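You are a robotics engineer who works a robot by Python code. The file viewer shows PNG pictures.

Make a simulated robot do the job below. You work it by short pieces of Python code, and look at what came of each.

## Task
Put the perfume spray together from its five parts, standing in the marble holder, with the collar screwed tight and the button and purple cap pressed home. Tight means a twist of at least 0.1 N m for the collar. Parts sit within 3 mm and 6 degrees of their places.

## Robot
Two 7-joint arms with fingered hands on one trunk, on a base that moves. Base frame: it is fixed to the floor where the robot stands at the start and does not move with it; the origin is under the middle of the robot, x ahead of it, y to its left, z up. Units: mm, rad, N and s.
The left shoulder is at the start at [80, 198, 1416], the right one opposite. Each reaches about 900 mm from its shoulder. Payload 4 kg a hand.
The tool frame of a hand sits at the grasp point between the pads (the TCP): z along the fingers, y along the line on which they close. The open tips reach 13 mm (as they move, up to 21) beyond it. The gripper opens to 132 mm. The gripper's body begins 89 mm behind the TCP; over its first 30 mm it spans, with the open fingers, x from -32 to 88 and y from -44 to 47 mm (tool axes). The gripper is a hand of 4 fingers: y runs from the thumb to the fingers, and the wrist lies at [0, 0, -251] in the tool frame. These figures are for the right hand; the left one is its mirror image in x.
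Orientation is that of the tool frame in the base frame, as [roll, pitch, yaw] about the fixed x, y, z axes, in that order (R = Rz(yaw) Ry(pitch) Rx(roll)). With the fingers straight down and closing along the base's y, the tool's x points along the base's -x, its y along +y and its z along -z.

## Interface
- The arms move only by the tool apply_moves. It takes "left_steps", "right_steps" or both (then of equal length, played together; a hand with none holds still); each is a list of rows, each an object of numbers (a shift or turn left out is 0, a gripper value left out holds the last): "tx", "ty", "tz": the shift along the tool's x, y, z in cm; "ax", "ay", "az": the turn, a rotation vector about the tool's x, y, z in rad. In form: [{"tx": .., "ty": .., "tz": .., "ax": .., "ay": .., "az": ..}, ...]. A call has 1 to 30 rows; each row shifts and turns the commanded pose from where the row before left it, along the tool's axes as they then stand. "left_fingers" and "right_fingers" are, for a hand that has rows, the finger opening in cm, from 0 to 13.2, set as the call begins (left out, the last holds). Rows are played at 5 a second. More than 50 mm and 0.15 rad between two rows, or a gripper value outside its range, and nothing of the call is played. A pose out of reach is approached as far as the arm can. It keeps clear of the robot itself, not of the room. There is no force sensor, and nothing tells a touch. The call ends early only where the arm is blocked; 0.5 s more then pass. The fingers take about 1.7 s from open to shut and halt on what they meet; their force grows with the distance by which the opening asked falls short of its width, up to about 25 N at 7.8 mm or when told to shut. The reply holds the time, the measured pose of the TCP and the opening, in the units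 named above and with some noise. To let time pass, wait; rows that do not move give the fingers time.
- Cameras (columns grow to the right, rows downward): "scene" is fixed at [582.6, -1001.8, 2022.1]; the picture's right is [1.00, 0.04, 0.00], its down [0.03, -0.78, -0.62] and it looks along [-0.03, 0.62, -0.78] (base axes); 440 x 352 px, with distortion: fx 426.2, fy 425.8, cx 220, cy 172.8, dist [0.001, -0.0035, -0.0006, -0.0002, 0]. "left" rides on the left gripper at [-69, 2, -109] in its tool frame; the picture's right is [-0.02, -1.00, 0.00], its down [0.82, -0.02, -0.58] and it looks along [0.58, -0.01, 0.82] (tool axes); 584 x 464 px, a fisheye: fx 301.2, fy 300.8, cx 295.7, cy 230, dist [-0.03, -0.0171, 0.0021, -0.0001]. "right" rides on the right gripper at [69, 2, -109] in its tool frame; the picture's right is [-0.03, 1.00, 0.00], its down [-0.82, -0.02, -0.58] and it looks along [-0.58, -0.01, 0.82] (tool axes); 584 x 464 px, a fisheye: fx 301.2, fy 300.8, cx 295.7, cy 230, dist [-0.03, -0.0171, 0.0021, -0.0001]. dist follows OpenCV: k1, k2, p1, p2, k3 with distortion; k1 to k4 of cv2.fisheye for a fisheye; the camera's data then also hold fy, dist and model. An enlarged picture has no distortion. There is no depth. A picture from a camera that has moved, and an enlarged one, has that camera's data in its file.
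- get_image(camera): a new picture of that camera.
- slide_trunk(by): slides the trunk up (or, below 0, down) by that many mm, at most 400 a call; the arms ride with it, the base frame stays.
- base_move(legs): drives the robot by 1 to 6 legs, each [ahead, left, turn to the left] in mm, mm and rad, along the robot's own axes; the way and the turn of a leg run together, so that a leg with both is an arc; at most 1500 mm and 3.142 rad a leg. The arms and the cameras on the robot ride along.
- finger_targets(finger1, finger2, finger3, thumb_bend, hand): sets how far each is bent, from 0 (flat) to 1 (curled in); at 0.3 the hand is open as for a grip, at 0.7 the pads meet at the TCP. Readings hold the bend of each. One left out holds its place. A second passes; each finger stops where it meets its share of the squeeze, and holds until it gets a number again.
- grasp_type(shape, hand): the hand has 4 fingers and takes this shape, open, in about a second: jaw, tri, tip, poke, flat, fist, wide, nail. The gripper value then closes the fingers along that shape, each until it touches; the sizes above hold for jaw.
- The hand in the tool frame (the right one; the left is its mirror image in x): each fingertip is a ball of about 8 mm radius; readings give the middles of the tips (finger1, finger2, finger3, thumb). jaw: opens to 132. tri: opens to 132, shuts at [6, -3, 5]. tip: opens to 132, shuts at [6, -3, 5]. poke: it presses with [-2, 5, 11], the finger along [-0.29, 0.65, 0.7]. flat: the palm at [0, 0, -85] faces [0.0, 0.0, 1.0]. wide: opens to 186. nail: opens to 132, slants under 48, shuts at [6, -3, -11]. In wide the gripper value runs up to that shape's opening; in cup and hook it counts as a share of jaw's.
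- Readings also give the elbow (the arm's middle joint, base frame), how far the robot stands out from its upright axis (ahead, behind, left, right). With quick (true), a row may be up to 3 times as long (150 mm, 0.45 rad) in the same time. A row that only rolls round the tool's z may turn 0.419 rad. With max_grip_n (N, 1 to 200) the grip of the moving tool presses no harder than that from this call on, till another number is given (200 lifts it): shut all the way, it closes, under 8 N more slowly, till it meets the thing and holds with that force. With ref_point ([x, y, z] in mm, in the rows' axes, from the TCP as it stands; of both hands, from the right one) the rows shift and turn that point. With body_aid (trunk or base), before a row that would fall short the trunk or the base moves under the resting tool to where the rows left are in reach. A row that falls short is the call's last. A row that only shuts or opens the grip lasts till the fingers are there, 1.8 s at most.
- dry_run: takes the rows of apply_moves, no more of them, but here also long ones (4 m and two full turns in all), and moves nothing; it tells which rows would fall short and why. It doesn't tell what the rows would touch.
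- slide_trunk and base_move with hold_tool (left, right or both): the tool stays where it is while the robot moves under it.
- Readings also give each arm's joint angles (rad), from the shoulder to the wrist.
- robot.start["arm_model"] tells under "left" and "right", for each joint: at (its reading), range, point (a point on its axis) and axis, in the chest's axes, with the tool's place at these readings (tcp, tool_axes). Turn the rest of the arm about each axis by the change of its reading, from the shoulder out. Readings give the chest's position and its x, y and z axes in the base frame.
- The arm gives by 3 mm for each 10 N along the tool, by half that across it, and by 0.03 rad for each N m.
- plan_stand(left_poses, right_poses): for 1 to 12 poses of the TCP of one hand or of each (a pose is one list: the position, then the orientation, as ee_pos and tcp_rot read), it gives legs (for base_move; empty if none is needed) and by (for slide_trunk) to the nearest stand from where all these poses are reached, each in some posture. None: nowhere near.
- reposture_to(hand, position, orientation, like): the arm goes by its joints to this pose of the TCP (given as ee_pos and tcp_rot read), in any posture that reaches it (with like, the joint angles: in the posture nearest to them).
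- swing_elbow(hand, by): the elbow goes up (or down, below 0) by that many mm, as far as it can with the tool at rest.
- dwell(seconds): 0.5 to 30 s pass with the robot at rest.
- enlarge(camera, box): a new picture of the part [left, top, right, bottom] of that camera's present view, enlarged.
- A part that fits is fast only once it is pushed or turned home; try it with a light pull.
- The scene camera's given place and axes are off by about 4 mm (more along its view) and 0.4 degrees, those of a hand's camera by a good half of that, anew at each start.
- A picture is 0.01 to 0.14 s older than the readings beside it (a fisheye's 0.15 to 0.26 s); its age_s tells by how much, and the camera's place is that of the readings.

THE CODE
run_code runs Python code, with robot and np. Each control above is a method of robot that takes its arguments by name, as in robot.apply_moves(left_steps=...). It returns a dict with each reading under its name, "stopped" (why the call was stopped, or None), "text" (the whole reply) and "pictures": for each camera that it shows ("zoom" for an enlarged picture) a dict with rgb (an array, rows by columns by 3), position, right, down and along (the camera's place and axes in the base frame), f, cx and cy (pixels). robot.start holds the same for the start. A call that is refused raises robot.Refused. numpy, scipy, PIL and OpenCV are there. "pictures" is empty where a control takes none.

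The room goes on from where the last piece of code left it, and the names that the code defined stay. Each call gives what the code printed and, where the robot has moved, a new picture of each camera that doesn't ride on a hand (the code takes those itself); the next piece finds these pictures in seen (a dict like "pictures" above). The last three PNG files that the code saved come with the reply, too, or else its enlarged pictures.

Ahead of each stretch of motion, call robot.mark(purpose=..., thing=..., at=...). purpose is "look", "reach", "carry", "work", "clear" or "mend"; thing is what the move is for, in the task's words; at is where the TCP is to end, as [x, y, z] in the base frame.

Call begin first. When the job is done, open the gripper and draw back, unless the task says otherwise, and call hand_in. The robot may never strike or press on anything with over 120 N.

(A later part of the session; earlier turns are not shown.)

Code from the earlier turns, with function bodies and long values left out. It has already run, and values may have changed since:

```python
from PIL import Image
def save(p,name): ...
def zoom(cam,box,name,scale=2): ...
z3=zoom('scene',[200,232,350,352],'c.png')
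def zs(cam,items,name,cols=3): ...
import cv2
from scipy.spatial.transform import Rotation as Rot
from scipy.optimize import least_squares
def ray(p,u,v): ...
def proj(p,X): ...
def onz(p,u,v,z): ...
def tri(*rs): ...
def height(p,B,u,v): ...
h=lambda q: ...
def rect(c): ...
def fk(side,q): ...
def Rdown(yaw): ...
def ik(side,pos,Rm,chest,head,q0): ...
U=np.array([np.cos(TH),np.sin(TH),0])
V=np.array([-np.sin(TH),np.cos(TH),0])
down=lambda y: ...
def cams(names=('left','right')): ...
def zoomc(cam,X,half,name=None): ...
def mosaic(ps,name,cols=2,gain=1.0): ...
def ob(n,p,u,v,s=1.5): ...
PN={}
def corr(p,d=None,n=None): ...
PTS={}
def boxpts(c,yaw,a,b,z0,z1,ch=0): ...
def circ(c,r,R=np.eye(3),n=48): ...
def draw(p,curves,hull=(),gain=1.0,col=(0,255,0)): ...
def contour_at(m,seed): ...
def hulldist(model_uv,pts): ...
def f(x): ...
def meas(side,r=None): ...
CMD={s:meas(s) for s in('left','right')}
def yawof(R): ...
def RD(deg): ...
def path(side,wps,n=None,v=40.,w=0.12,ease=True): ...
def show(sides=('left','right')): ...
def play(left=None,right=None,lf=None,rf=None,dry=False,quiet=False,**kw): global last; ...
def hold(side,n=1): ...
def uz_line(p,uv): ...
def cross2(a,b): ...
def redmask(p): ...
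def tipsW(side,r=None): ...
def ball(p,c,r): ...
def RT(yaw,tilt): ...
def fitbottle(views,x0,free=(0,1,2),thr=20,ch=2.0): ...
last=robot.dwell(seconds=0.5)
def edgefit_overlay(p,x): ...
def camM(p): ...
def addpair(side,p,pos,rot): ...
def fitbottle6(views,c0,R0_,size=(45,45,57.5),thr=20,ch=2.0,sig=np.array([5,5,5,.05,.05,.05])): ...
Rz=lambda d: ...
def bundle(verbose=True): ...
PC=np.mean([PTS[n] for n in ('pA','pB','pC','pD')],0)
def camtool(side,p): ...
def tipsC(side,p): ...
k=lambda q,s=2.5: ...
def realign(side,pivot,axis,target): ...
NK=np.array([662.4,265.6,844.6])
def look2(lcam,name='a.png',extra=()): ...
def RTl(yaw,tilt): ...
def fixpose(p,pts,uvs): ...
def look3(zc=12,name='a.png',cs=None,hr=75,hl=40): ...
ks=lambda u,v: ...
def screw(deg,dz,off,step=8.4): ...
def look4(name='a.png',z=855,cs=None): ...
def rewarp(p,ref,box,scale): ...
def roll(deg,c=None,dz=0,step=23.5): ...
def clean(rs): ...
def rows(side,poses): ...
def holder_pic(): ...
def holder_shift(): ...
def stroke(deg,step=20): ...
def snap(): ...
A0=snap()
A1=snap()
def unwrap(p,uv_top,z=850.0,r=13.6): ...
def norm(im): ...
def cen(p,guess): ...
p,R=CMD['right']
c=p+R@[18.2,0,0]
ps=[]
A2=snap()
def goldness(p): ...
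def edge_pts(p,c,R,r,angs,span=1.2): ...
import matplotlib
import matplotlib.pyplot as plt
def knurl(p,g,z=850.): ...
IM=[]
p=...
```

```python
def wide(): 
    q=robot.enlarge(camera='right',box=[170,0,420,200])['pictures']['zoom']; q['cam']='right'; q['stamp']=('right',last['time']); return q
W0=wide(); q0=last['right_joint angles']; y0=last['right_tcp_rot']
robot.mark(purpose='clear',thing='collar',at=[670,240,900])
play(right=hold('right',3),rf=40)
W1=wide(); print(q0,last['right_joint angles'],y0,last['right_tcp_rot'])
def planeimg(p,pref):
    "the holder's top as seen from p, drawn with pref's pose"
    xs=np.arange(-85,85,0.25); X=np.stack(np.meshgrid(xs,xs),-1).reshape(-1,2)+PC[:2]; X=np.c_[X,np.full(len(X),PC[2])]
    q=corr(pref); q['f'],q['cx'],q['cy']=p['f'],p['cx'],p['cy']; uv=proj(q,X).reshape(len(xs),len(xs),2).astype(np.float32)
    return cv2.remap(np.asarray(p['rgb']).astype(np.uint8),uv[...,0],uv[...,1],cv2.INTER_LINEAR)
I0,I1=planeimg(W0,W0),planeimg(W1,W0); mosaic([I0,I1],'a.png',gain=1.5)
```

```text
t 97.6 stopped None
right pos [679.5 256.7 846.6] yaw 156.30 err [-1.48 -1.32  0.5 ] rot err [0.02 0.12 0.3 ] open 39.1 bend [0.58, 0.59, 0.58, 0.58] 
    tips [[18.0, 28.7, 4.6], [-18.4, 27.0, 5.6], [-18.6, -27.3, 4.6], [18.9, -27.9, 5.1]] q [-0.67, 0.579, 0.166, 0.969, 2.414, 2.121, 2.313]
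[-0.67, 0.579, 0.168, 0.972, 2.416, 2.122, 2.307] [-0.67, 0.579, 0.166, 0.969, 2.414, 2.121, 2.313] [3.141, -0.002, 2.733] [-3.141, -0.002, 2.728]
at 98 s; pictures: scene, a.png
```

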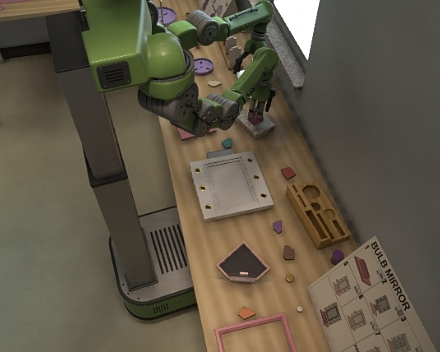

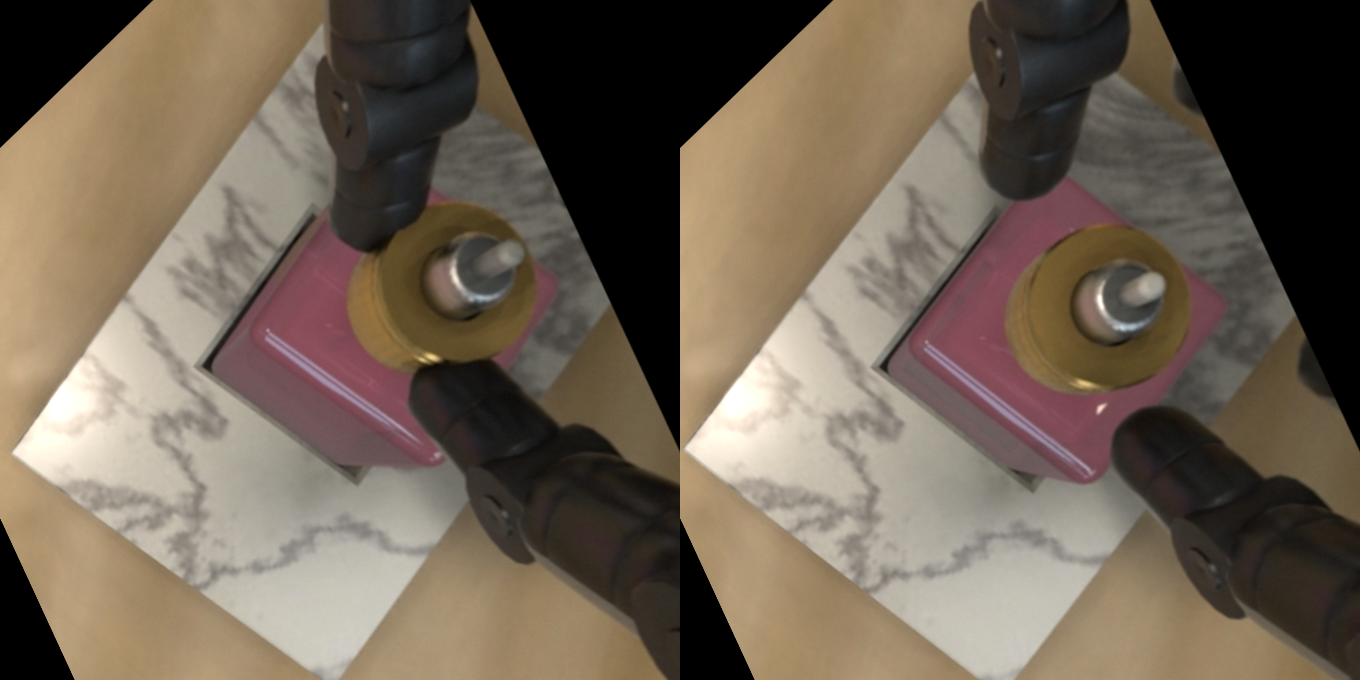

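```python
uv=lambda X:(round(X@U),round(X@V),round(X[2]))
q=corr(z3)
for n,a,zz in (('hinge L',(180,285),785),('hinge R',(322,292),785),('box apex',(258,52),782),('box L',(95,197),782),('box R',(411,215),782),('frame corner',(492,474),778),('frame corner L',(88,570),778)): print(n,uv(onz(q,*h(a),zz)))
print('button',uv(PTS['button']),'cap',uv(PTS['cap']),'card',uv(PTS['cardfoot']),'org',uv(PTS['org']),'gold',uv(PTS['gold']))
sb=zoomc('scene',PTS['button'],12); sc2=zoomc('scene',PTS['cap']-[0,0,15],12)
Bn=PTS['button'].copy()
mosaic([draw(sb,[circ(Bn,9),circ(np.r_[Bn[:2],760],9)],gain=1.5),draw(sc2,[circ(PTS['cap'],17.3),circ(np.r_[PTS['cap'][:2],761],17.3)],gain=1.8)],'a.png')
Rb=RT(195.5,20); Pbh=np.r_[Bn[:2],812]-Rb@[18,0,5]
p,R=CMD['right']
pr=path('right',[(p+[0,-2,42],R),(np.array([700,60,905.]),RT(170,6)),(np.array([760,-330,905.]),RT(190,17)),(np.array([797,-480,880.]),Rb),(Pbh,Rb)],n=28)
play(right=pr,dry=True); print([uv(x) for x,_ in pr]); print(max(np.linalg.norm(pr[i+1][0]-pr[i][0]) for i in range(len(pr)-1)))
```

```text
hinge L (445, -579, 785)
hinge R (518, -600, 785)
box apex (522, -451, 782)
box L (412, -518, 782)
box R (577, -567, 782)
frame corner (576, -711, 778)
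frame corner L (366, -712, 778)
button (627, -707, 772) cap (799, -577, 802) card (677, -644, 763) org (753, -530, 822) gold (631, -605, 775)
every row is in reach
right fingertips at the last pose, as now bent (base frame): [[786.0, -487.0, 814.0], [819.0, -479.0, 826.0], [833.0, -531.0, 826.0], [800.0, -541.0, 813.0]]
[(725, 66, 864), (725, 65, 883), (724, 63, 890), (722, 52, 894), (718, 30, 898), (712, -2, 901), (705, -41, 903), (698, -84, 904), (691, -125, 905), (686, -161, 905), (680, -199, 905), (675, -237, 905), (670, -277, 905), (665, -316, 905), (660, -356, 905), (656, -395, 905), (652, -434, 905), (648, -471, 905), (645, -508, 905), (643, -544, 904), (641, -581, 902), (640, -616, 897), (639, -645, 891), (639, -667, 884), (640, -683, 874), (641, -694, 857), (642, -701, 838), (643, -707, 823)]
43.65360890846913
at 98 s; pictures: scene, a.png
```

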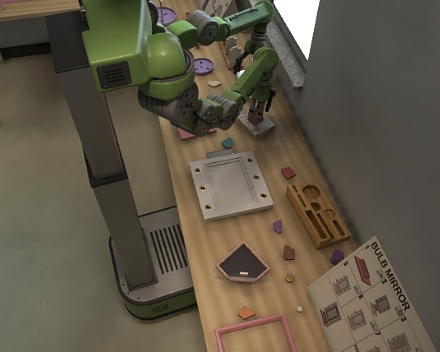

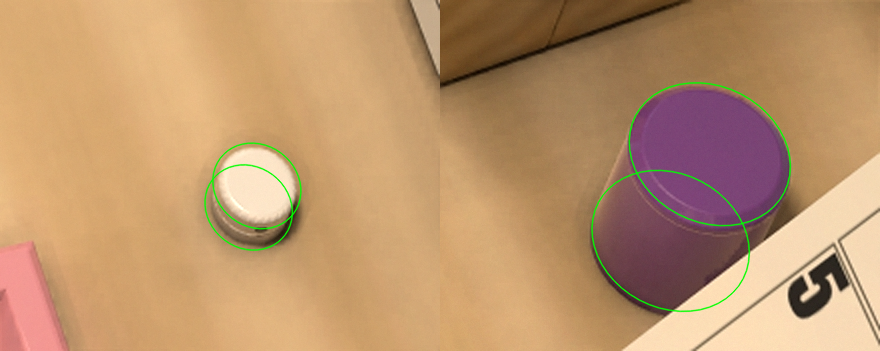

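```python
print(ik('right',Pbh-[0,0,42],Rb,np.array(last['chest position']),0.386,np.array(last['right_joint angles']))[2]@np.c_[U,V,[0,0,1]])
robot.mark(purpose='reach',thing='button',at=list(map(float,Pbh-[0,0,42])))
play(right=pr+[pr[-1]]*2,rf=36)
rb1=zoomc('right',Bn-[0,0,5],40); RB=cams(['right'])[0]; lA=zoomc('left',np.r_[NK[:2],846],40); sA=zoomc('scene',np.r_[NK[:2],835],14)
mosaic([RB,draw(rb1,[circ(Bn,8.5),circ(np.r_[Bn[:2],760],8.5)],gain=1.3)],'a.png'); mosaic([draw(lA,[],gain=1.7),draw(sA,[],[boxpts(PC[:2],np.radians(37.3),45,45,793,833,2)],gain=1.8)],'b.png')
```

```text
[[ 341.22 -317.3  1432.1 ]
 [ 341.38 -317.29 1332.1 ]
 [ 375.23 -376.59 1178.53]
 [ 409.88 -437.22 1021.63]
 [ 460.05 -525.34  997.76]
 [ 561.82 -704.32 1023.21]
 [ 584.04 -704.54  956.83]]
t 104.4 stopped None
right pos [ 808.7 -509.9  823.3] yaw 195.62 err [ 0.67 -0.76  0.45] rot err [0.15 0.17 0.19] open 36.5 bend [0.59, 0.59, 0.59, 0.59] 
    tips [[17.5, 26.2, 5.5], [-18.0, 25.2, 4.9], [-17.9, -26.0, 5.2], [18.8, -25.5, 5.3]] q [1.183, 0.091, 0.503, 1.133, 2.843, 1.892, -0.084]
at 104 s; pictures: scene, a.png, b.png
```

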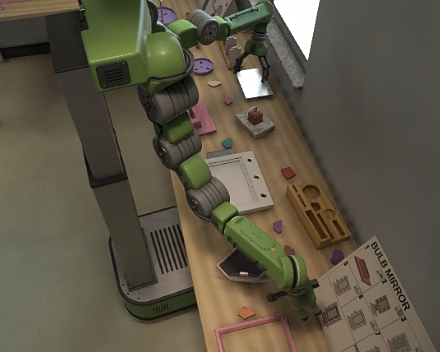

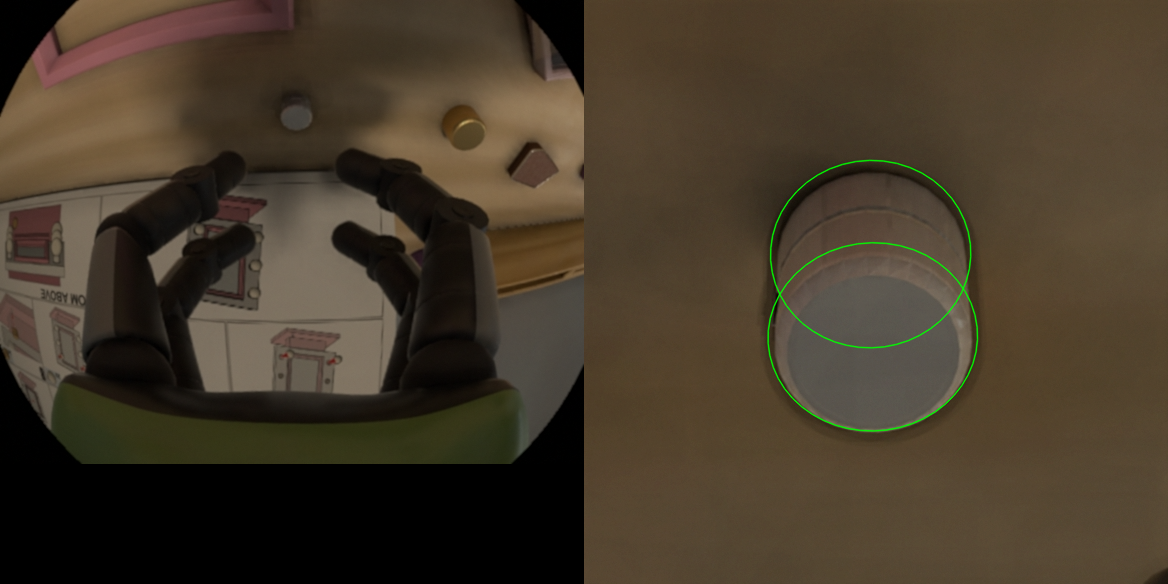

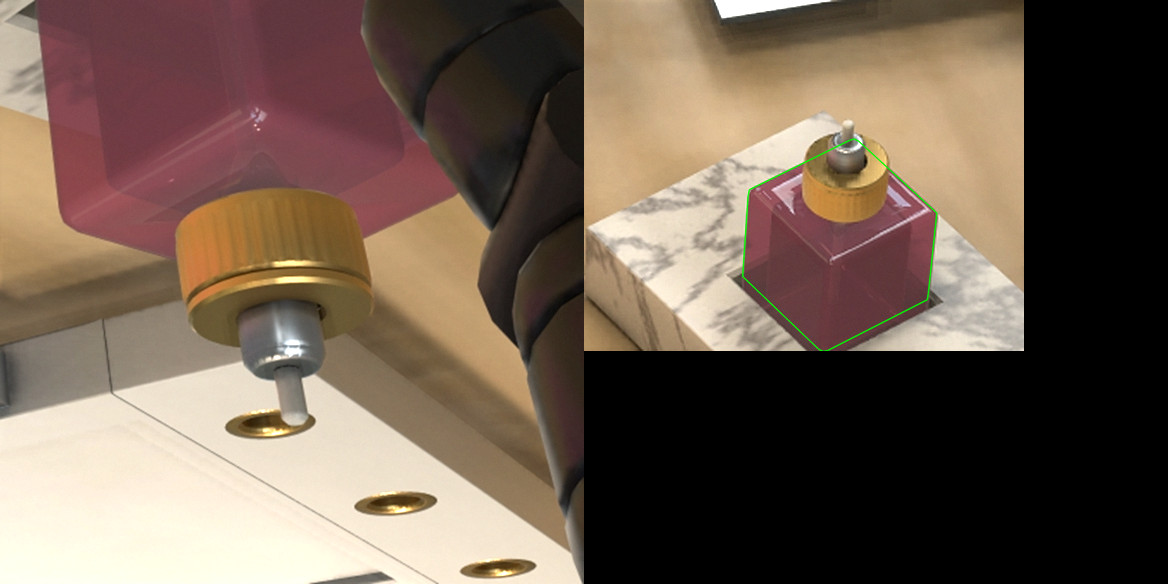

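```python
Bt_,e=tri(ray(corr(rb1),289,350.5),ray(corr(sb),257,184.5)); print('top',Bt_,e)
q=corr(rb1); rB=np.linalg.norm(onz(q,775-584,338,Bt_[2]-1)-onz(q,972-584,338,Bt_[2]-1))/2; print('r',rB)
xh=RD(195.5)[:,0]; print('foot',height(q,Bt_+xh*rB,287,171),'seam',height(q,Bt_+xh*rB,287,211))
print('cam tcp',camtool('right',rb1)[0],CMD['right'][0])
Pb=np.r_[Bt_[:2],771.5]-Rb@[18,0,5]
play(right=path('right',[(Pb,Rb)],n=5),dry=True)
```

```text
top [ 793.42 -513.28  772.94] [0.17, 0.17]
r 7.981927284939675
foot (array([ 785.69, -515.27,  760.72]), [0.14, 0.14]) seam (array([ 785.7 , -515.32,  766.58]), [0.1, 0.1])
cam tcp [ 808.22 -511.53  823.27] [ 808.03 -509.14  822.85]
every row is in reach
right fingertips at the last pose, as now bent (base frame): [[786.0, -489.0, 773.0], [819.0, -480.0, 785.0], [833.0, -530.0, 785.0], [799.0, -539.0, 773.0]]
at 104 s; pictures: scene
```

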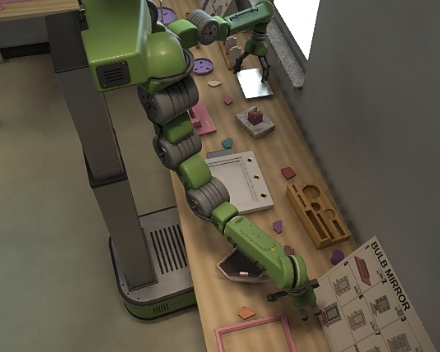

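```python
Pb=np.r_[Bt_[:2],769.8]-Rb@[18.2,0,5]+[0,1.8,-0.3]
ps=path('right',[(Pb,Rb)],n=6); play(right=ps+[ps[-1]]*2,rf=28)
rb2=zoomc('right',Bt_-[0,0,4],60); sb2=zoomc('scene',Bt_,14); print('cam tcp',camtool('right',rb2)[0],CMD['right'][0])
cs=[circ(Bt_,7),circ(Bt_-[0,0,12.2],8)]
mosaic([draw(rb2,cs+[ball(rb2,t,8) for t in tipsC('right',rb2)],gain=2.2),draw(sb2,cs,gain=1.8)],'a.png')
```

```text
t 105.9 stopped None
right pos [ 808.1 -509.   787.9] yaw 195.50 err [-0.15 -1.63  7.48] rot err [0.26 0.19 0.11] open 26.6 bend [0.62, 0.62, 0.62, 0.62] 
    tips [[18.0, 22.8, 5.7], [-17.6, 22.3, 5.0], [-18.1, -22.2, 4.8], [19.0, -22.5, 5.8]] q [1.183, 0.117, 0.421, 1.143, 2.871, 1.833, -0.068]
cam tcp [ 807.65 -509.58  789.25] [ 808.25 -507.37  780.42]
at 106 s; pictures: scene, a.png
```

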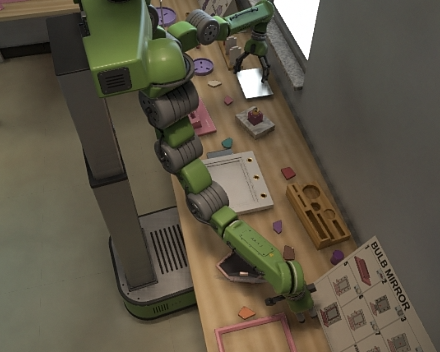

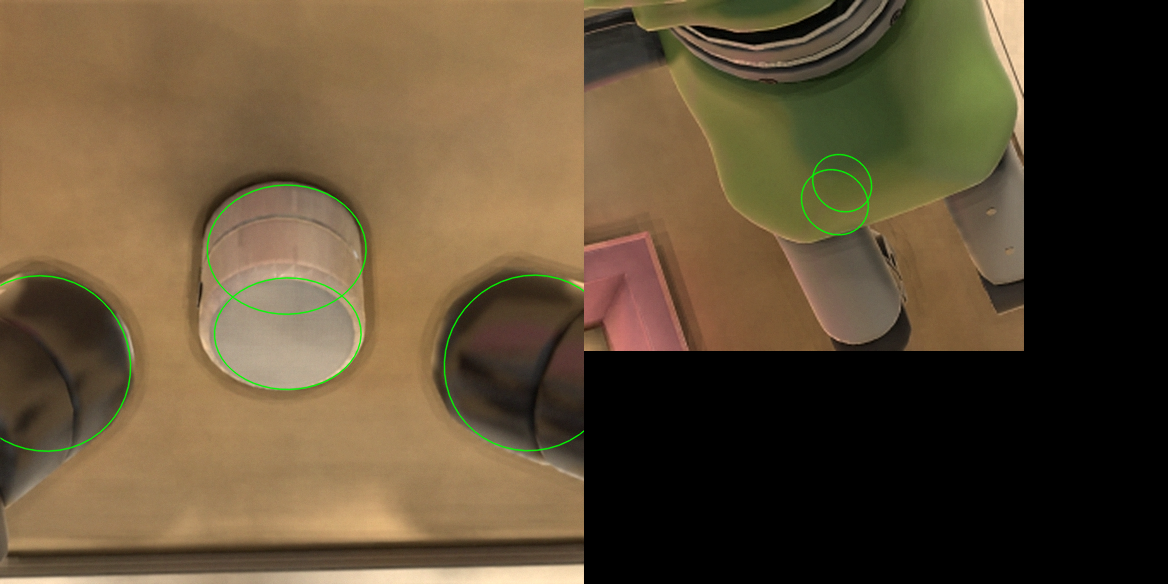

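```python
print(last['text'])
z3b=zoom('scene',[200,232,350,352],'a.png',2)
RB2=cams(['right'])[0]; zz=zoomc('right',500*U-610*V+[0,0,840],90)
mosaic([RB,RB2],'b.png',gain=2); save({'rgb':draw(zz,[],gain=2)},'c.png')
ch=np.array(last['chest position']); CA=np.array(last['chest axes']).T; x,R,pts=fk('right',np.array(last['right_joint angles'])); print([uv(ch+CA@p_) for p_ in pts],ch+CA@x)
```

```text
time: 105.9
left_ee_pos: [640.0, 448.8, 881.2]
left_tcp_rot: [3.141, -0.347, -1.985]
left_opening: 110.9
left_shape: tip
left_bend: [0.37, 0.37, 0.37, 0.37]
left_fingertips: [[-17.6, 62.5, 5.9], [18.8, 62.5, 6.3], [17.5, -63.0, 6.2], [-18.2, -63.1, 5.1]]
left_joint angles: [0.358, 0.513, 0.866, 0.115, 0.969, -2.281, 2.822]
left_elbow: [453.5, 319.3, 1181.0]
right_ee_pos: [808.1, -509.0, 787.9]
right_tcp_rot: [3.136, 0.347, -2.871]
right_opening: 26.6
right_shape: jaw
right_bend: [0.62, 0.62, 0.62, 0.62]
right_fingertips: [[18.0, 22.8, 5.7], [-17.6, 22.3, 5.0], [-18.1, -22.2, 4.8], [19.0, -22.5, 5.8]]
right_joint angles: [1.183, 0.117, 0.421, 1.143, 2.871, 1.833, -0.068]
right_elbow: [510.0, -314.9, 1028.5]
right hand out of reach, approached as far as the arm can: row 6 (row 6: joint 5 at its end (1 is at the shoulder); short by 4.0 mm and 0.0 rad)
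right joints allow a turn about the tool's z of: [2.967, -2.793]
trunk travel left (down, up): [-746.0, 94.0]
robot x, y, heading: [264.5, -65.2, 0.384]
stands out: [662.0, 275.0, 454.0, 679.0]
chest position: [266.8, -61.7, 1321.3]
chest axes: [[0.9264, 0.3766, -0.0022], [-0.3766, 0.9264, 0.0005], [0.0022, 0.0003, 1.0]]
[(342, -318, 1421), (342, -318, 1321), (351, -335, 1154), (407, -438, 1028), (456, -526, 1003), (556, -707, 1026), (579, -707, 960)] [ 806.42 -508.51  789.46]
at 106 s; pictures: a.png, b.png, c.png
```

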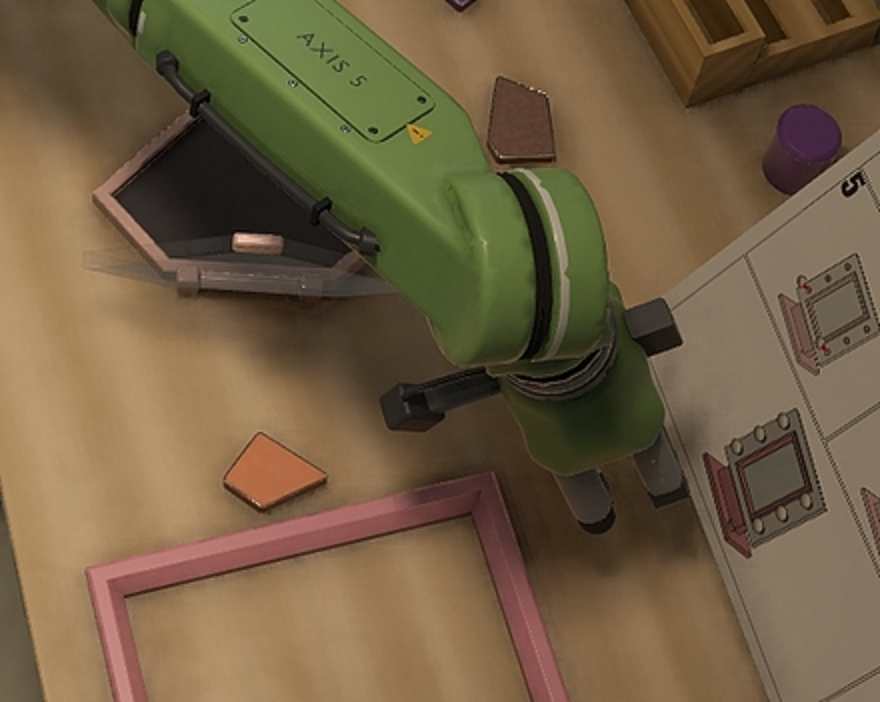

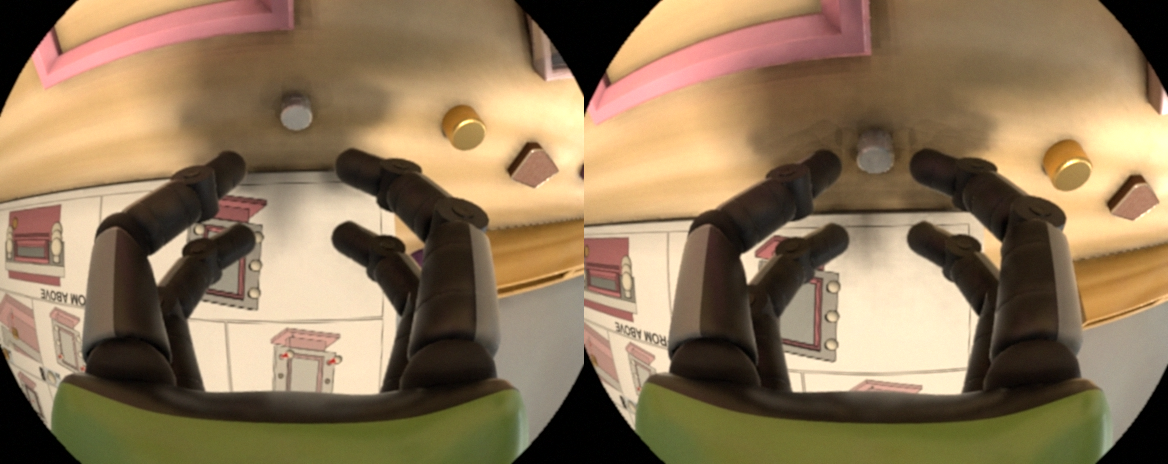

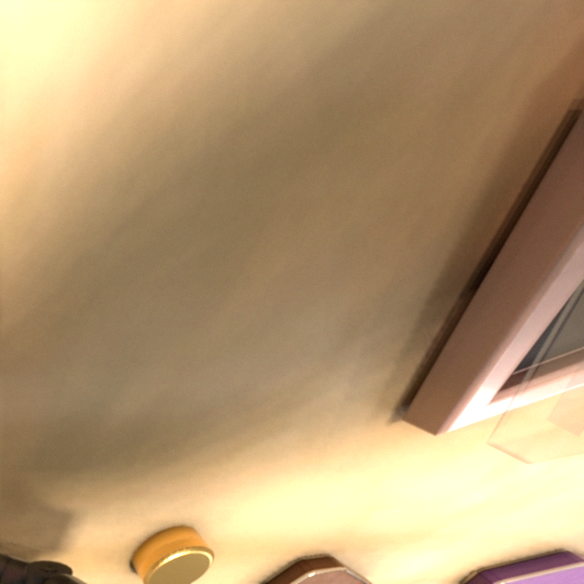

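```python
print(robot.dry_run(right_steps=[{'tz':0.0}])['text'])
tp=np.array(last['right_fingertips']); print(CMD['right'][0]+tp@CMD['right'][1].T); print(tipsW('right')); print(tipsC('right',rb2))
for t in (20,17,15,12):
    R_=RT(195.5,t); q,e,_=ik('right',np.r_[Bt_[:2],769.8]-R_@[18.2,0,5],R_,ch,0.386,np.array(last['right_joint angles'])); print(t,q,e)
```

```text
every row is in reach
right fingertips at the last pose, as now bent (base frame): [[787.0, -491.0, 778.0], [820.0, -482.0, 790.0], [832.0, -524.0, 790.0], [799.0, -533.0, 777.0]]
[[ 787.74 -489.4   768.91]
 [ 819.88 -481.    781.74]
 [ 832.16 -523.78  782.1 ]
 [ 798.97 -533.29  768.47]]
[[ 787.51 -491.02  776.54]
 [ 819.68 -482.62  789.3 ]
 [ 832.04 -525.37  789.42]
 [ 798.83 -534.89  775.87]]
[[ 787.07 -491.61  777.86]
 [ 819.21 -483.19  790.69]
 [ 831.6  -525.93  790.82]
 [ 798.42 -535.47  777.19]]
20 [ 1.18  0.41 -0.21  1.51  2.83  1.88 -0.07] 4.174487534802798
17 [ 1.16  0.15  0.4   1.1   2.83  1.82 -0.04] 0.00012502825424268556
15 [ 1.14  0.16  0.4   1.09  2.79  1.83 -0.03] 0.00018883006290739248
12 [ 1.11  0.19  0.4   1.06  2.73  1.86 -0.02] 0.0003020797055195923
at 106 s; pictures: scene
```

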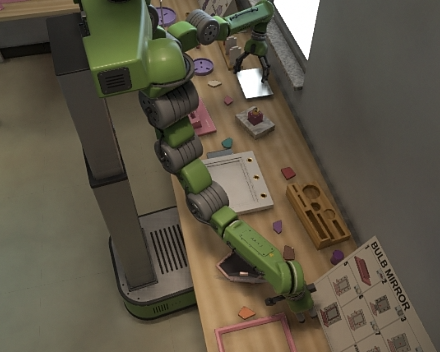

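```python
_play=play
def play(*a,**kw):
    r=_play(*a,**kw)
    if r is not None and ('out of reach' in r['text'] or 'short' in r['text']): print('!!!',[l for l in r['text'].split('\n') if 'short' in l or 'reach' in l])
    return r
CMD['right']=(CMD['right'][0]+[-0.3,-0.6,8.4],Rb)
Bt2=onz(corr(rb2),284,333,772.9); bias=camtool('right',rb2)[0]-CMD['right'][0]; print(Bt2,bias)
Rb=RT(195.5,15); Pb=np.r_[Bt2[:2],769.8]-Rb@[18.4,0,5]-bias
ps=path('right',[(Pb,Rb)],n=3); play(right=ps+[ps[-1]]*2)
rb3=zoomc('right',Bt_-[0,0,4],60); print('cam tcp',camtool('right',rb3)[0],CMD['right'][0]); print(tipsC('right',rb3))
cs=[circ(Bt2,7),circ(Bt2-[0,0,12.2],8)]
mosaic([draw(rb3,cs+[ball(rb3,t,8) for t in tipsC('right',rb3)],gain=2.2),draw(cams(['right'])[0]|{'cam':'right','stamp':0},[],gain=2)],'a.png')
```

```text
[ 793.19 -513.66  772.9 ] [-0.3  -1.61  0.43]
t 107.0 stopped None
right pos [ 809.1 -507.4  781. ] yaw 195.62 err [-0.27  0.25  2.04] rot err [-0.23  0.28  0.08] open 26.9 bend [0.62, 0.62, 0.62, 0.62] 
    tips [[18.0, 22.8, 5.7], [-17.6, 22.3, 5.0], [-18.1, -22.2, 4.8], [19.0, -22.5, 5.8]] q [1.134, 0.157, 0.41, 1.093, 2.777, 1.841, -0.028]
cam tcp [ 808.87 -509.47  779.5 ] [ 809.37 -507.65  778.96]
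[[ 787.38 -491.83  769.36]
 [ 820.51 -483.08  779.05]
 [ 832.87 -525.83  779.5 ]
 [ 798.62 -535.72  769.15]]
at 107 s; pictures: scene, a.png
```

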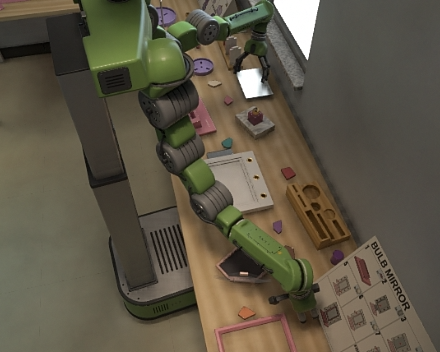

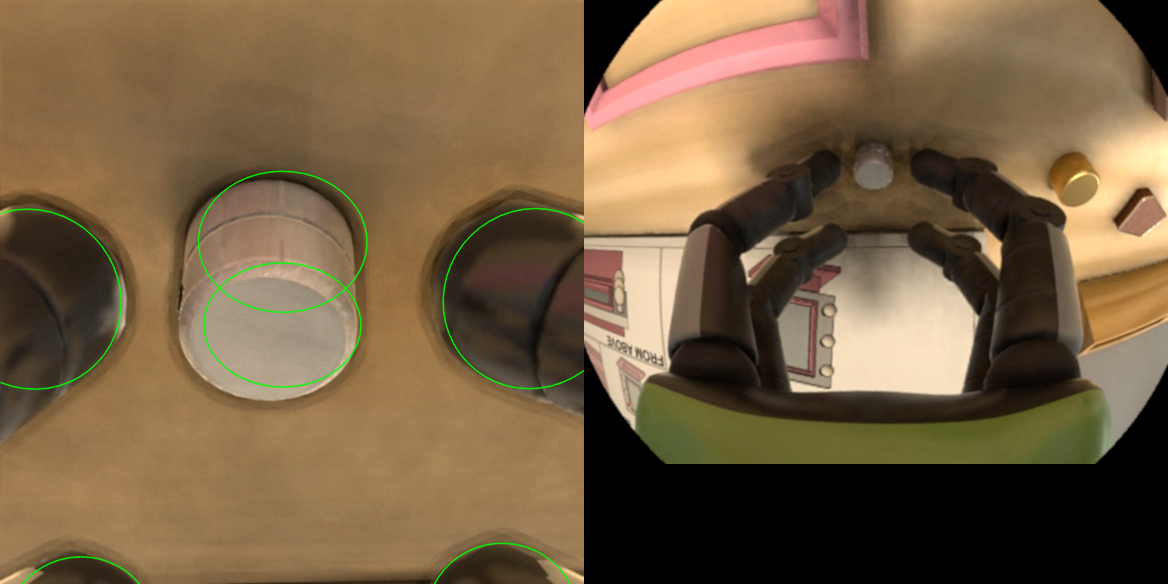

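```python
p=CMD['right'][0]+0.9*U+Rb@[0,-0.9,0]
play(right=[(p,Rb)]*4,rf=6,max_grip_n=15)
rb4=zoomc('right',Bt_-[0,0,4],60)
mosaic([draw(rb3,[],gain=2.2),np.clip(rewarp(rb4,rb3,(0,0,584,584),1)*2.2,0,255)],'a.png')
```

```text
t 108.3 stopped None
right pos [ 811.4 -508.8  779.2] yaw 195.73 err [ 0.92 -0.53  0.24] rot err [-0.26  0.39  0.2 ] open 11.9 bend [0.67, 0.72, 0.72, 0.66] 
    tips [[18.1, 12.6, 4.2], [-17.7, 5.5, 1.8], [-17.9, -5.6, 1.5], [18.3, -12.6, 4.6]] q [1.133, 0.162, 0.407, 1.087, 2.779, 1.834, -0.024]
at 108 s; pictures: scene, a.png
```

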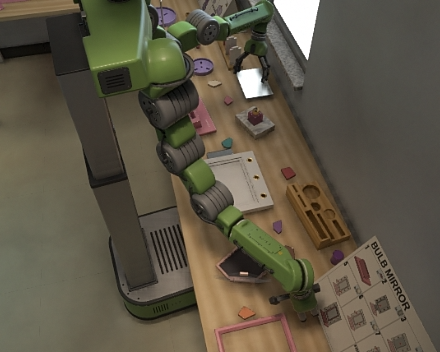

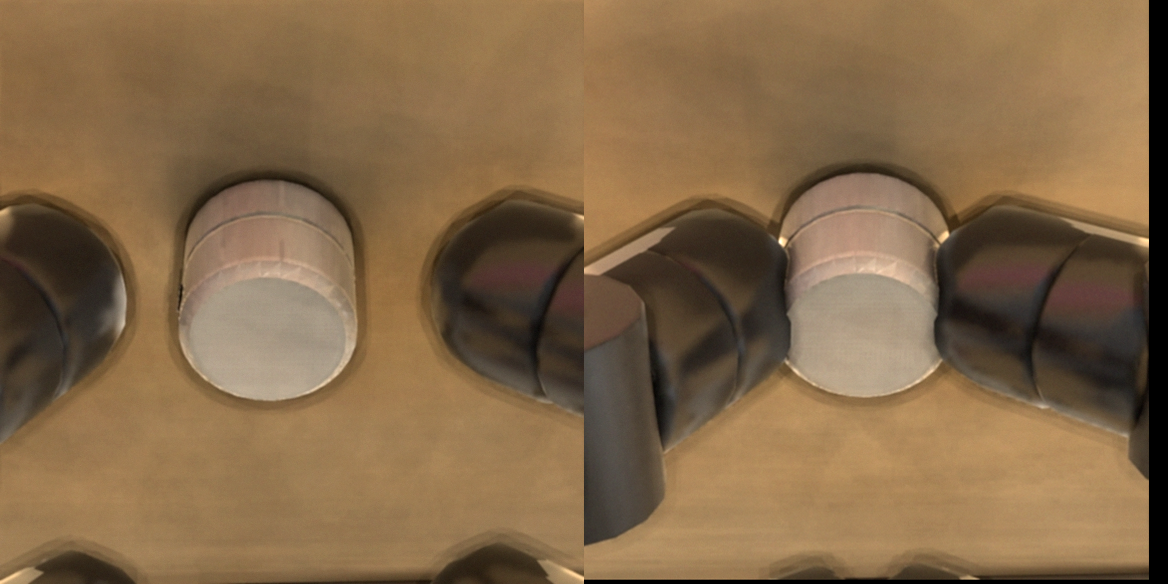

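```python
Stm,e=tri(ray(corr(lA),294.5,418),ray(corr(sA),848.5-584,125)); print(Stm,e)
Bo=Rb.T@(np.r_[onz(corr(rb4),rb4['cx']+(864-584-rb3['cx'])*rb4['f']/rb3['f'],rb4['cy']+(335-rb3['cy'])*rb4['f']/rb3['f'],772.9)]-camtool('right',rb4)[0]); print('button top in tool',Bo)
Rbp=RT(214,15); Pbp=np.array([662.4,265.6,885.5])-Rbp@Bo+[0.5,1.2,-0.7]
p=CMD['right'][0]
pr=path('right',[(p+[-2,4,55],Rb),(np.array([790,-460,888.]),Rb),(np.array([755,-300,912.]),Rb),(np.array([690,170,915.]),RT(210,15)),(Pbp+[0,0,8],Rbp),(Pbp,Rbp)],n=28)
play(right=pr,dry=True); print([uv(x) for x,_ in pr[:12]], max(np.linalg.norm(pr[i+1][0]-pr[i][0]) for i in range(len(pr)-1)))
robot.mark(purpose='carry',thing='button',at=list(map(float,Pbp-[0,0,14])))
play(right=pr+[pr[-1]]*2)
def look5(z,name='a.png',hr=45):
    r=zoomc('right',np.r_[NK[:2],z],hr); l=zoomc('left',np.r_[NK[:2],z],40); s=zoomc('scene',np.r_[NK[:2],z],12); cs=[circ(Stm,2)]
    mosaic([draw(r,cs,gain=1.6),draw(l,cs,gain=1.6),np.array(Image.fromarray(draw(s,cs,gain=1.6)).resize((732,584),Image.BICUBIC))[:,74:658]],name,3); print('cam tcp',camtool('right',r)[0],'cmd',CMD['right'][0]); return r,l,s
r40,l40,s40=look5(870)
```

```text
[661.89 263.2  867.02] [0.3, 0.3]
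button top in tool [16.84 -0.05  1.75]
every row is in reach
right fingertips at the last pose, as now bent (base frame): [[655.0, 277.0, 882.0], [688.0, 290.0, 893.0], [694.0, 281.0, 893.0], [670.0, 256.0, 882.0]]
[(645, -706, 795), (645, -705, 813), (644, -702, 834), (643, -692, 856), (640, -670, 879), (638, -646, 891), (638, -616, 898), (640, -582, 905), (643, -543, 909), (646, -503, 912), (650, -464, 912), (654, -425, 913)] 41.07065769570122
t 115.5 stopped None
right pos [674.9 275.2 891.1] yaw 213.90 err [-1.08 -0.49  0.26] rot err [-0.13  0.25 -0.1 ] open 12.1 bend [0.67, 0.71, 0.71, 0.66] 
    tips [[18.7, 12.6, 5.2], [-17.4, 6.0, 1.9], [-17.7, -7.0, 2.2], [18.3, -14.2, 5.3]] q [-0.754, 0.396, 0.312, 1.237, 2.276, 2.128, 1.353]
cam tcp [674.94 274.9  891.05] cmd [675.98 275.69 890.84]
at 116 s; pictures: scene, a.png
```

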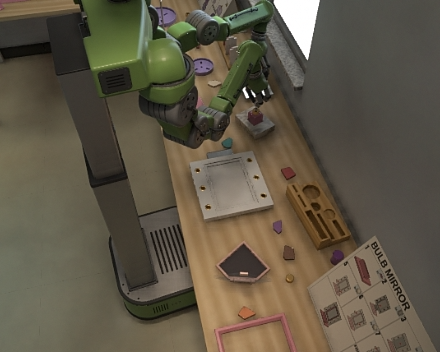

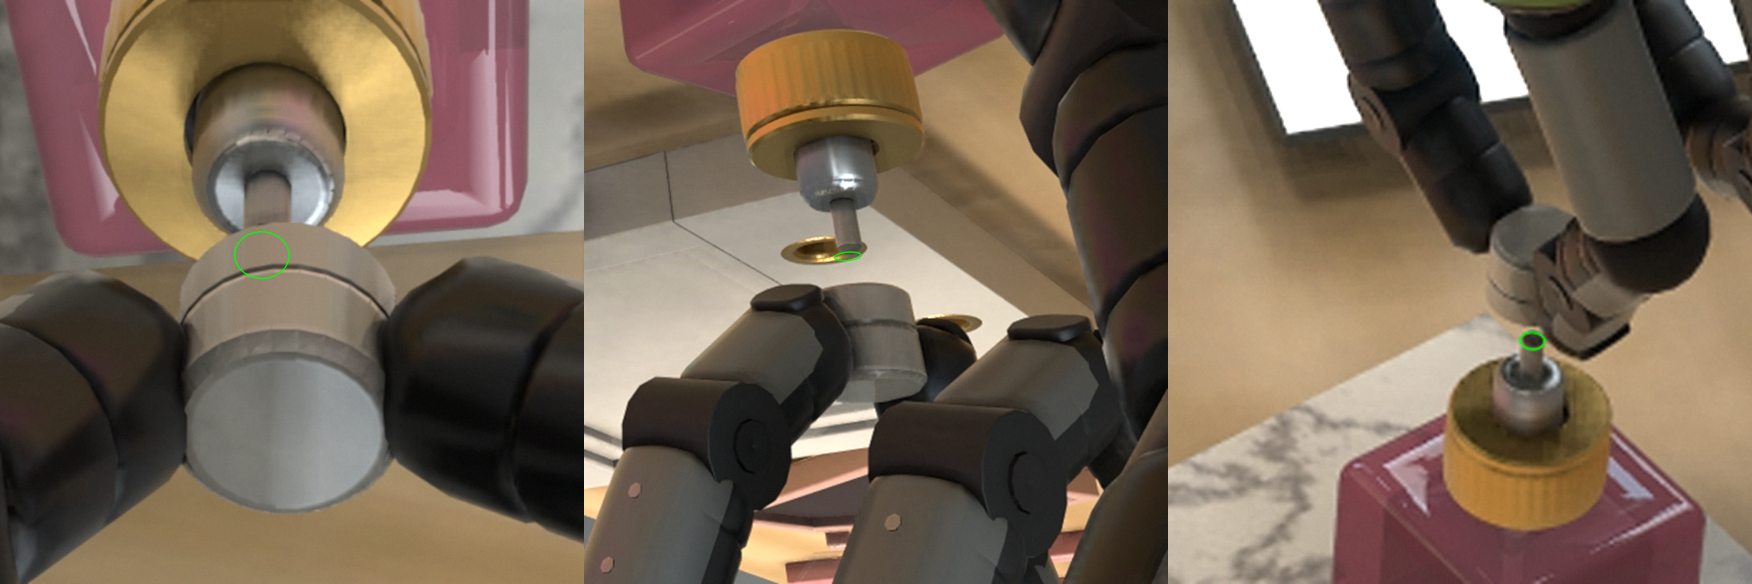

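```python
def crop(p,box,sc,name,cs=(),hull=(),gain=1.8):
    im=np.clip(np.asarray(p['rgb']).astype(float)*gain,0,255).astype(np.uint8)[box[1]:box[3],box[0]:box[2]]
    im=cv2.resize(im,None,fx=sc,fy=sc,interpolation=cv2.INTER_CUBIC); q=corr(p); T_=lambda X:(proj(q,X)-box[:2]+.5)*sc-.5
    for c in cs: cv2.polylines(im,[(T_(c)*16).round().astype(np.int32)],False,(0,255,0),1,cv2.LINE_AA,4)
    for c in hull: cv2.polylines(im,[(cv2.convexHull(T_(c).astype(np.float32))[:,0]*16).round().astype(np.int32)],True,(0,255,0),1,cv2.LINE_AA,4)
    if name: Image.fromarray(im).save(name)
    return im
def un(box,sc): return lambda u,v:((u+.5)/sc-.5+box[0],(v+.5)/sc-.5+box[1])
bl=(150,100,380,420); bs=(185,110,285,330); br=(80,0,460,530)
crop(r40,br,2,'a.png',gain=1.6); crop(l40,bl,3,'b.png',gain=2); crop(s40,bs,5,'c.png',gain=2);
```

```text
at 116 s; pictures: a.png, b.png, c.png
```

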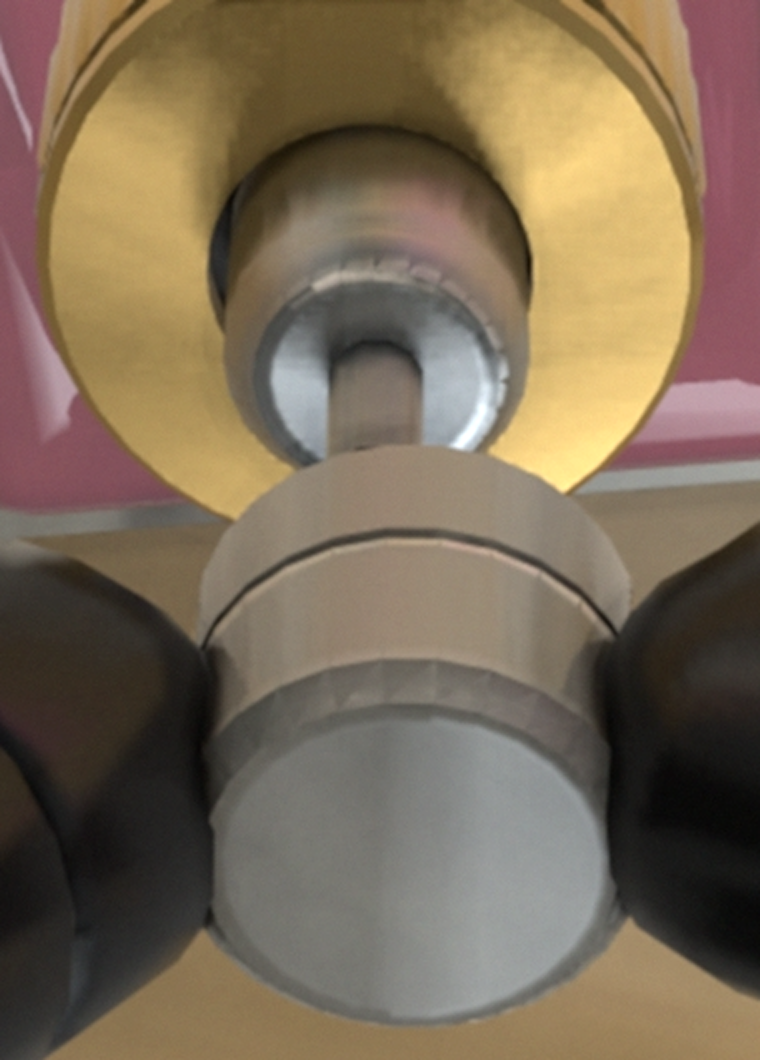

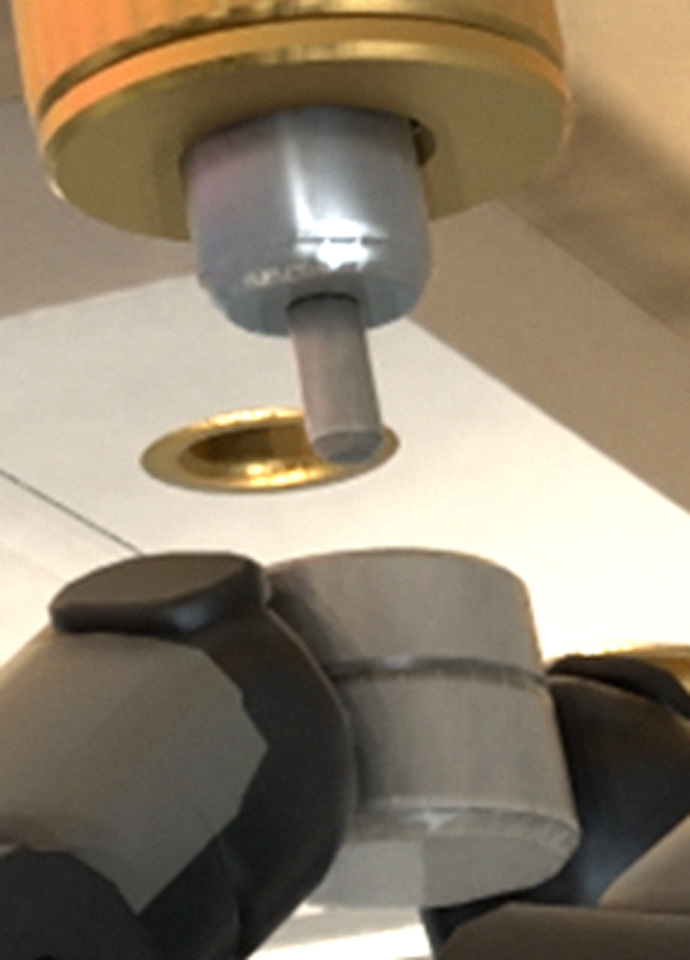

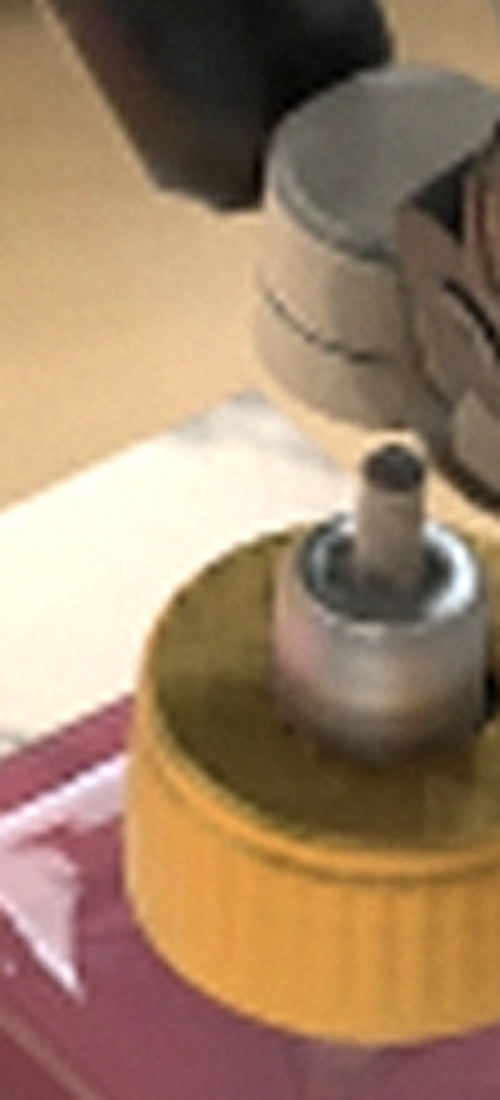

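```python
def segdist(poly,pt):
    A=poly[:-1];B=poly[1:];e=B-A;t=np.clip(((pt-A)*e).sum(1)/(e*e).sum(1),0,1);d=pt-(A+t[:,None]*e);i=np.argmin((d*d).sum(1)); return np.sign(e[i,0]*d[i,1]-e[i,1]*d[i,0])*np.linalg.norm(d[i])
def frame(tx,ty): return Rot.from_rotvec([-ty,tx,0]).as_matrix()   # axis leans by tx toward +x, ty toward +y
def jointfit(obs,models,x0,sig,pics):
    k_=len(x0)
    def cam(x,p):
        if p['cam']=='scene': return corr(p)
        i=[id(a) for a in pics].index(id(p)); return corr(p,None,np.r_[x[k_+3*i:k_+3*i+3],0,0,0])
    def f(x):
        M=models(x); res=[(x[:k_]-x0)/sig,x[k_:]/1.5]; 
        for p,kind,name,pts,s in obs:
            q=cam(x,p); pts=np.array(pts,float)
            if kind=='pt': res.append((proj(q,M[name])[0]-pts[0])/s)
            elif kind=='circ': uv_=proj(q,M[name]); res.append(np.array([segdist(uv_,a) for a in pts])/s)
            else: res.append(hulldist(proj(q,M[name]),pts)/s)
        return np.concatenate(res)
    s=least_squares(f,np.r_[x0,np.zeros(3*len(pics))],x_scale=np.r_[sig,np.ones(3*len(pics))],loss='soft_l1',diff_step=None)
    for i,p in enumerate(pics): PN[p['stamp']]=np.r_[s.x[k_+3*i:k_+3*i+3],0,0,0]
    print('rms',np.std(s.fun[k_:]).round(2),'max',np.abs(s.fun).max().round(1),'cam shifts',s.x[k_:]); return s.x[:k_],np.linalg.inv(s.jac.T@s.jac)[:k_,:k_]
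def mBtn(x):
    S=x[:3]; Bc=x[3:6]; R=frame(x[6],x[7]); a=R[:,2]; C_=np.r_[x[8:10],S[2]-17.4]
    M={'stemtop':S,'stembase':circ(S-[0,0,7.6],x[10]),'stem':np.vstack([circ(S-[0,0,7.6],x[10]),circ(S-[0,0,.5],x[10])]),'housing':np.vstack([circ(S-[0,0,9],x[11]),circ(S-[0,0,17.4],x[11])]),
       'collar':np.vstack([circ(C_,12.8),circ(C_-[0,0,.6],13.4),circ(C_-[0,0,14],13.5)]),
       'b0':circ(Bc,x[12],R),'seam':circ(Bc+5.85*a,x[12],R),'cham':circ(Bc+10.9*a,x[12],R),'top':circ(Bc+12.2*a,x[12]-1,R)}
    M['button']=np.vstack([M['b0'],M['cham'],circ(Bc+11.7*a,x[12]-.4,R),M['top']]); return M
ur,ul,us=un(br,2),un(bl,3),un(bs,5); m_=lambda f,L:[f(*a) for a in L]
obs=[(r40,'circ','stembase',m_(ur,[(376,341)]),1),(r40,'hull','stem',m_(ur,[(329,430),(423,430)]),1),(r40,'hull','housing',m_(ur,[(222,350),(530,330),(376,124)]),1),
(r40,'hull','collar',m_(ur,[(37,260),(703,230),(232,522),(572,494)]),1.5),
(r40,'circ','b0',m_(ur,[(410,445),(300,473),(520,470),(230,530),(600,535)]),1),(r40,'circ','seam',m_(ur,[(415,533),(300,560),(530,562),(205,645),(618,635)]),1.5),(r40,'hull','button',m_(ur,[(415,1025),(260,985),(570,980)]),1),(r40,'circ','cham',m_(ur,[(415,660)]),2),
(l40,'pt','stemtop',m_(ul,[(347,446)]),.7),(l40,'circ','stembase',m_(ul,[(323,294)]),1),(l40,'hull','housing',m_(ul,[(190,220),(428,220)]),.7),
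(l40,'circ','b0',m_(ul,[(400,547),(300,558),(500,567)]),.7),(l40,'hull','button',m_(ul,[(533,610),(577,820),(420,906)]),.7),(l40,'circ','seam',m_(ul,[(400,662),(340,668),(520,675)]),1),
(s40,'pt','stemtop',m_(us,[(393,466)]),.5),(s40,'hull','housing',m_(us,[(274,640),(487,620)]),.5),(s40,'hull','collar',m_(us,[(127,820),(360,1042)]),.7),(s40,'hull','button',m_(us,[(256,290),(266,190),(350,424),(290,385),(410,66),(320,92)]),.5),(s40,'circ','seam',m_(us,[(330,350),(270,305)]),.7)]
xb,Cv=jointfit(obs,mBtn,np.r_[662,264.5,866.5,662.5,265.5,873,0,0,662.4,264.5,1.9,6.0,8.0],np.r_[3,3,3,3,3,3,.1,.1,3,3,.2,.2,.2],[r40,l40])
print(xb,'tilt',np.degrees(xb[6:8])); D=np.zeros((3,13));D[:,:3]=np.eye(3);D[:,3:6]=-np.eye(3); print('stem - button',D@xb,np.sqrt(np.diag(D@Cv@D.T)),np.degrees(np.sqrt(np.diag(Cv)[6:8])))
M=mBtn(xb); a_=[crop(p,b,s_,None,[M[n] for n in ('b0','seam','top','stembase')],[M[n] for n in('housing','collar','stem')]) for p,b,s_ in ((r40,br,1.5),(l40,bl,2.4),(s40,bs,3.5))]; mosaic(a_,'a.png',3)
```

```text
rms 2.38 max 7.8 cam shifts [ 0.36  1.07  0.35 -0.41 -0.34 -0.12]
[662.16 264.72 866.48 661.79 265.84 874.82  -0.02   0.04 663.48 265.28   1.8    5.9    8.07] tilt [-1.41  2.29]
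stem - button [ 0.36 -1.12 -8.34] [0.21 0.24 0.19] [1.42 1.68]
at 116 s; pictures: a.png
```

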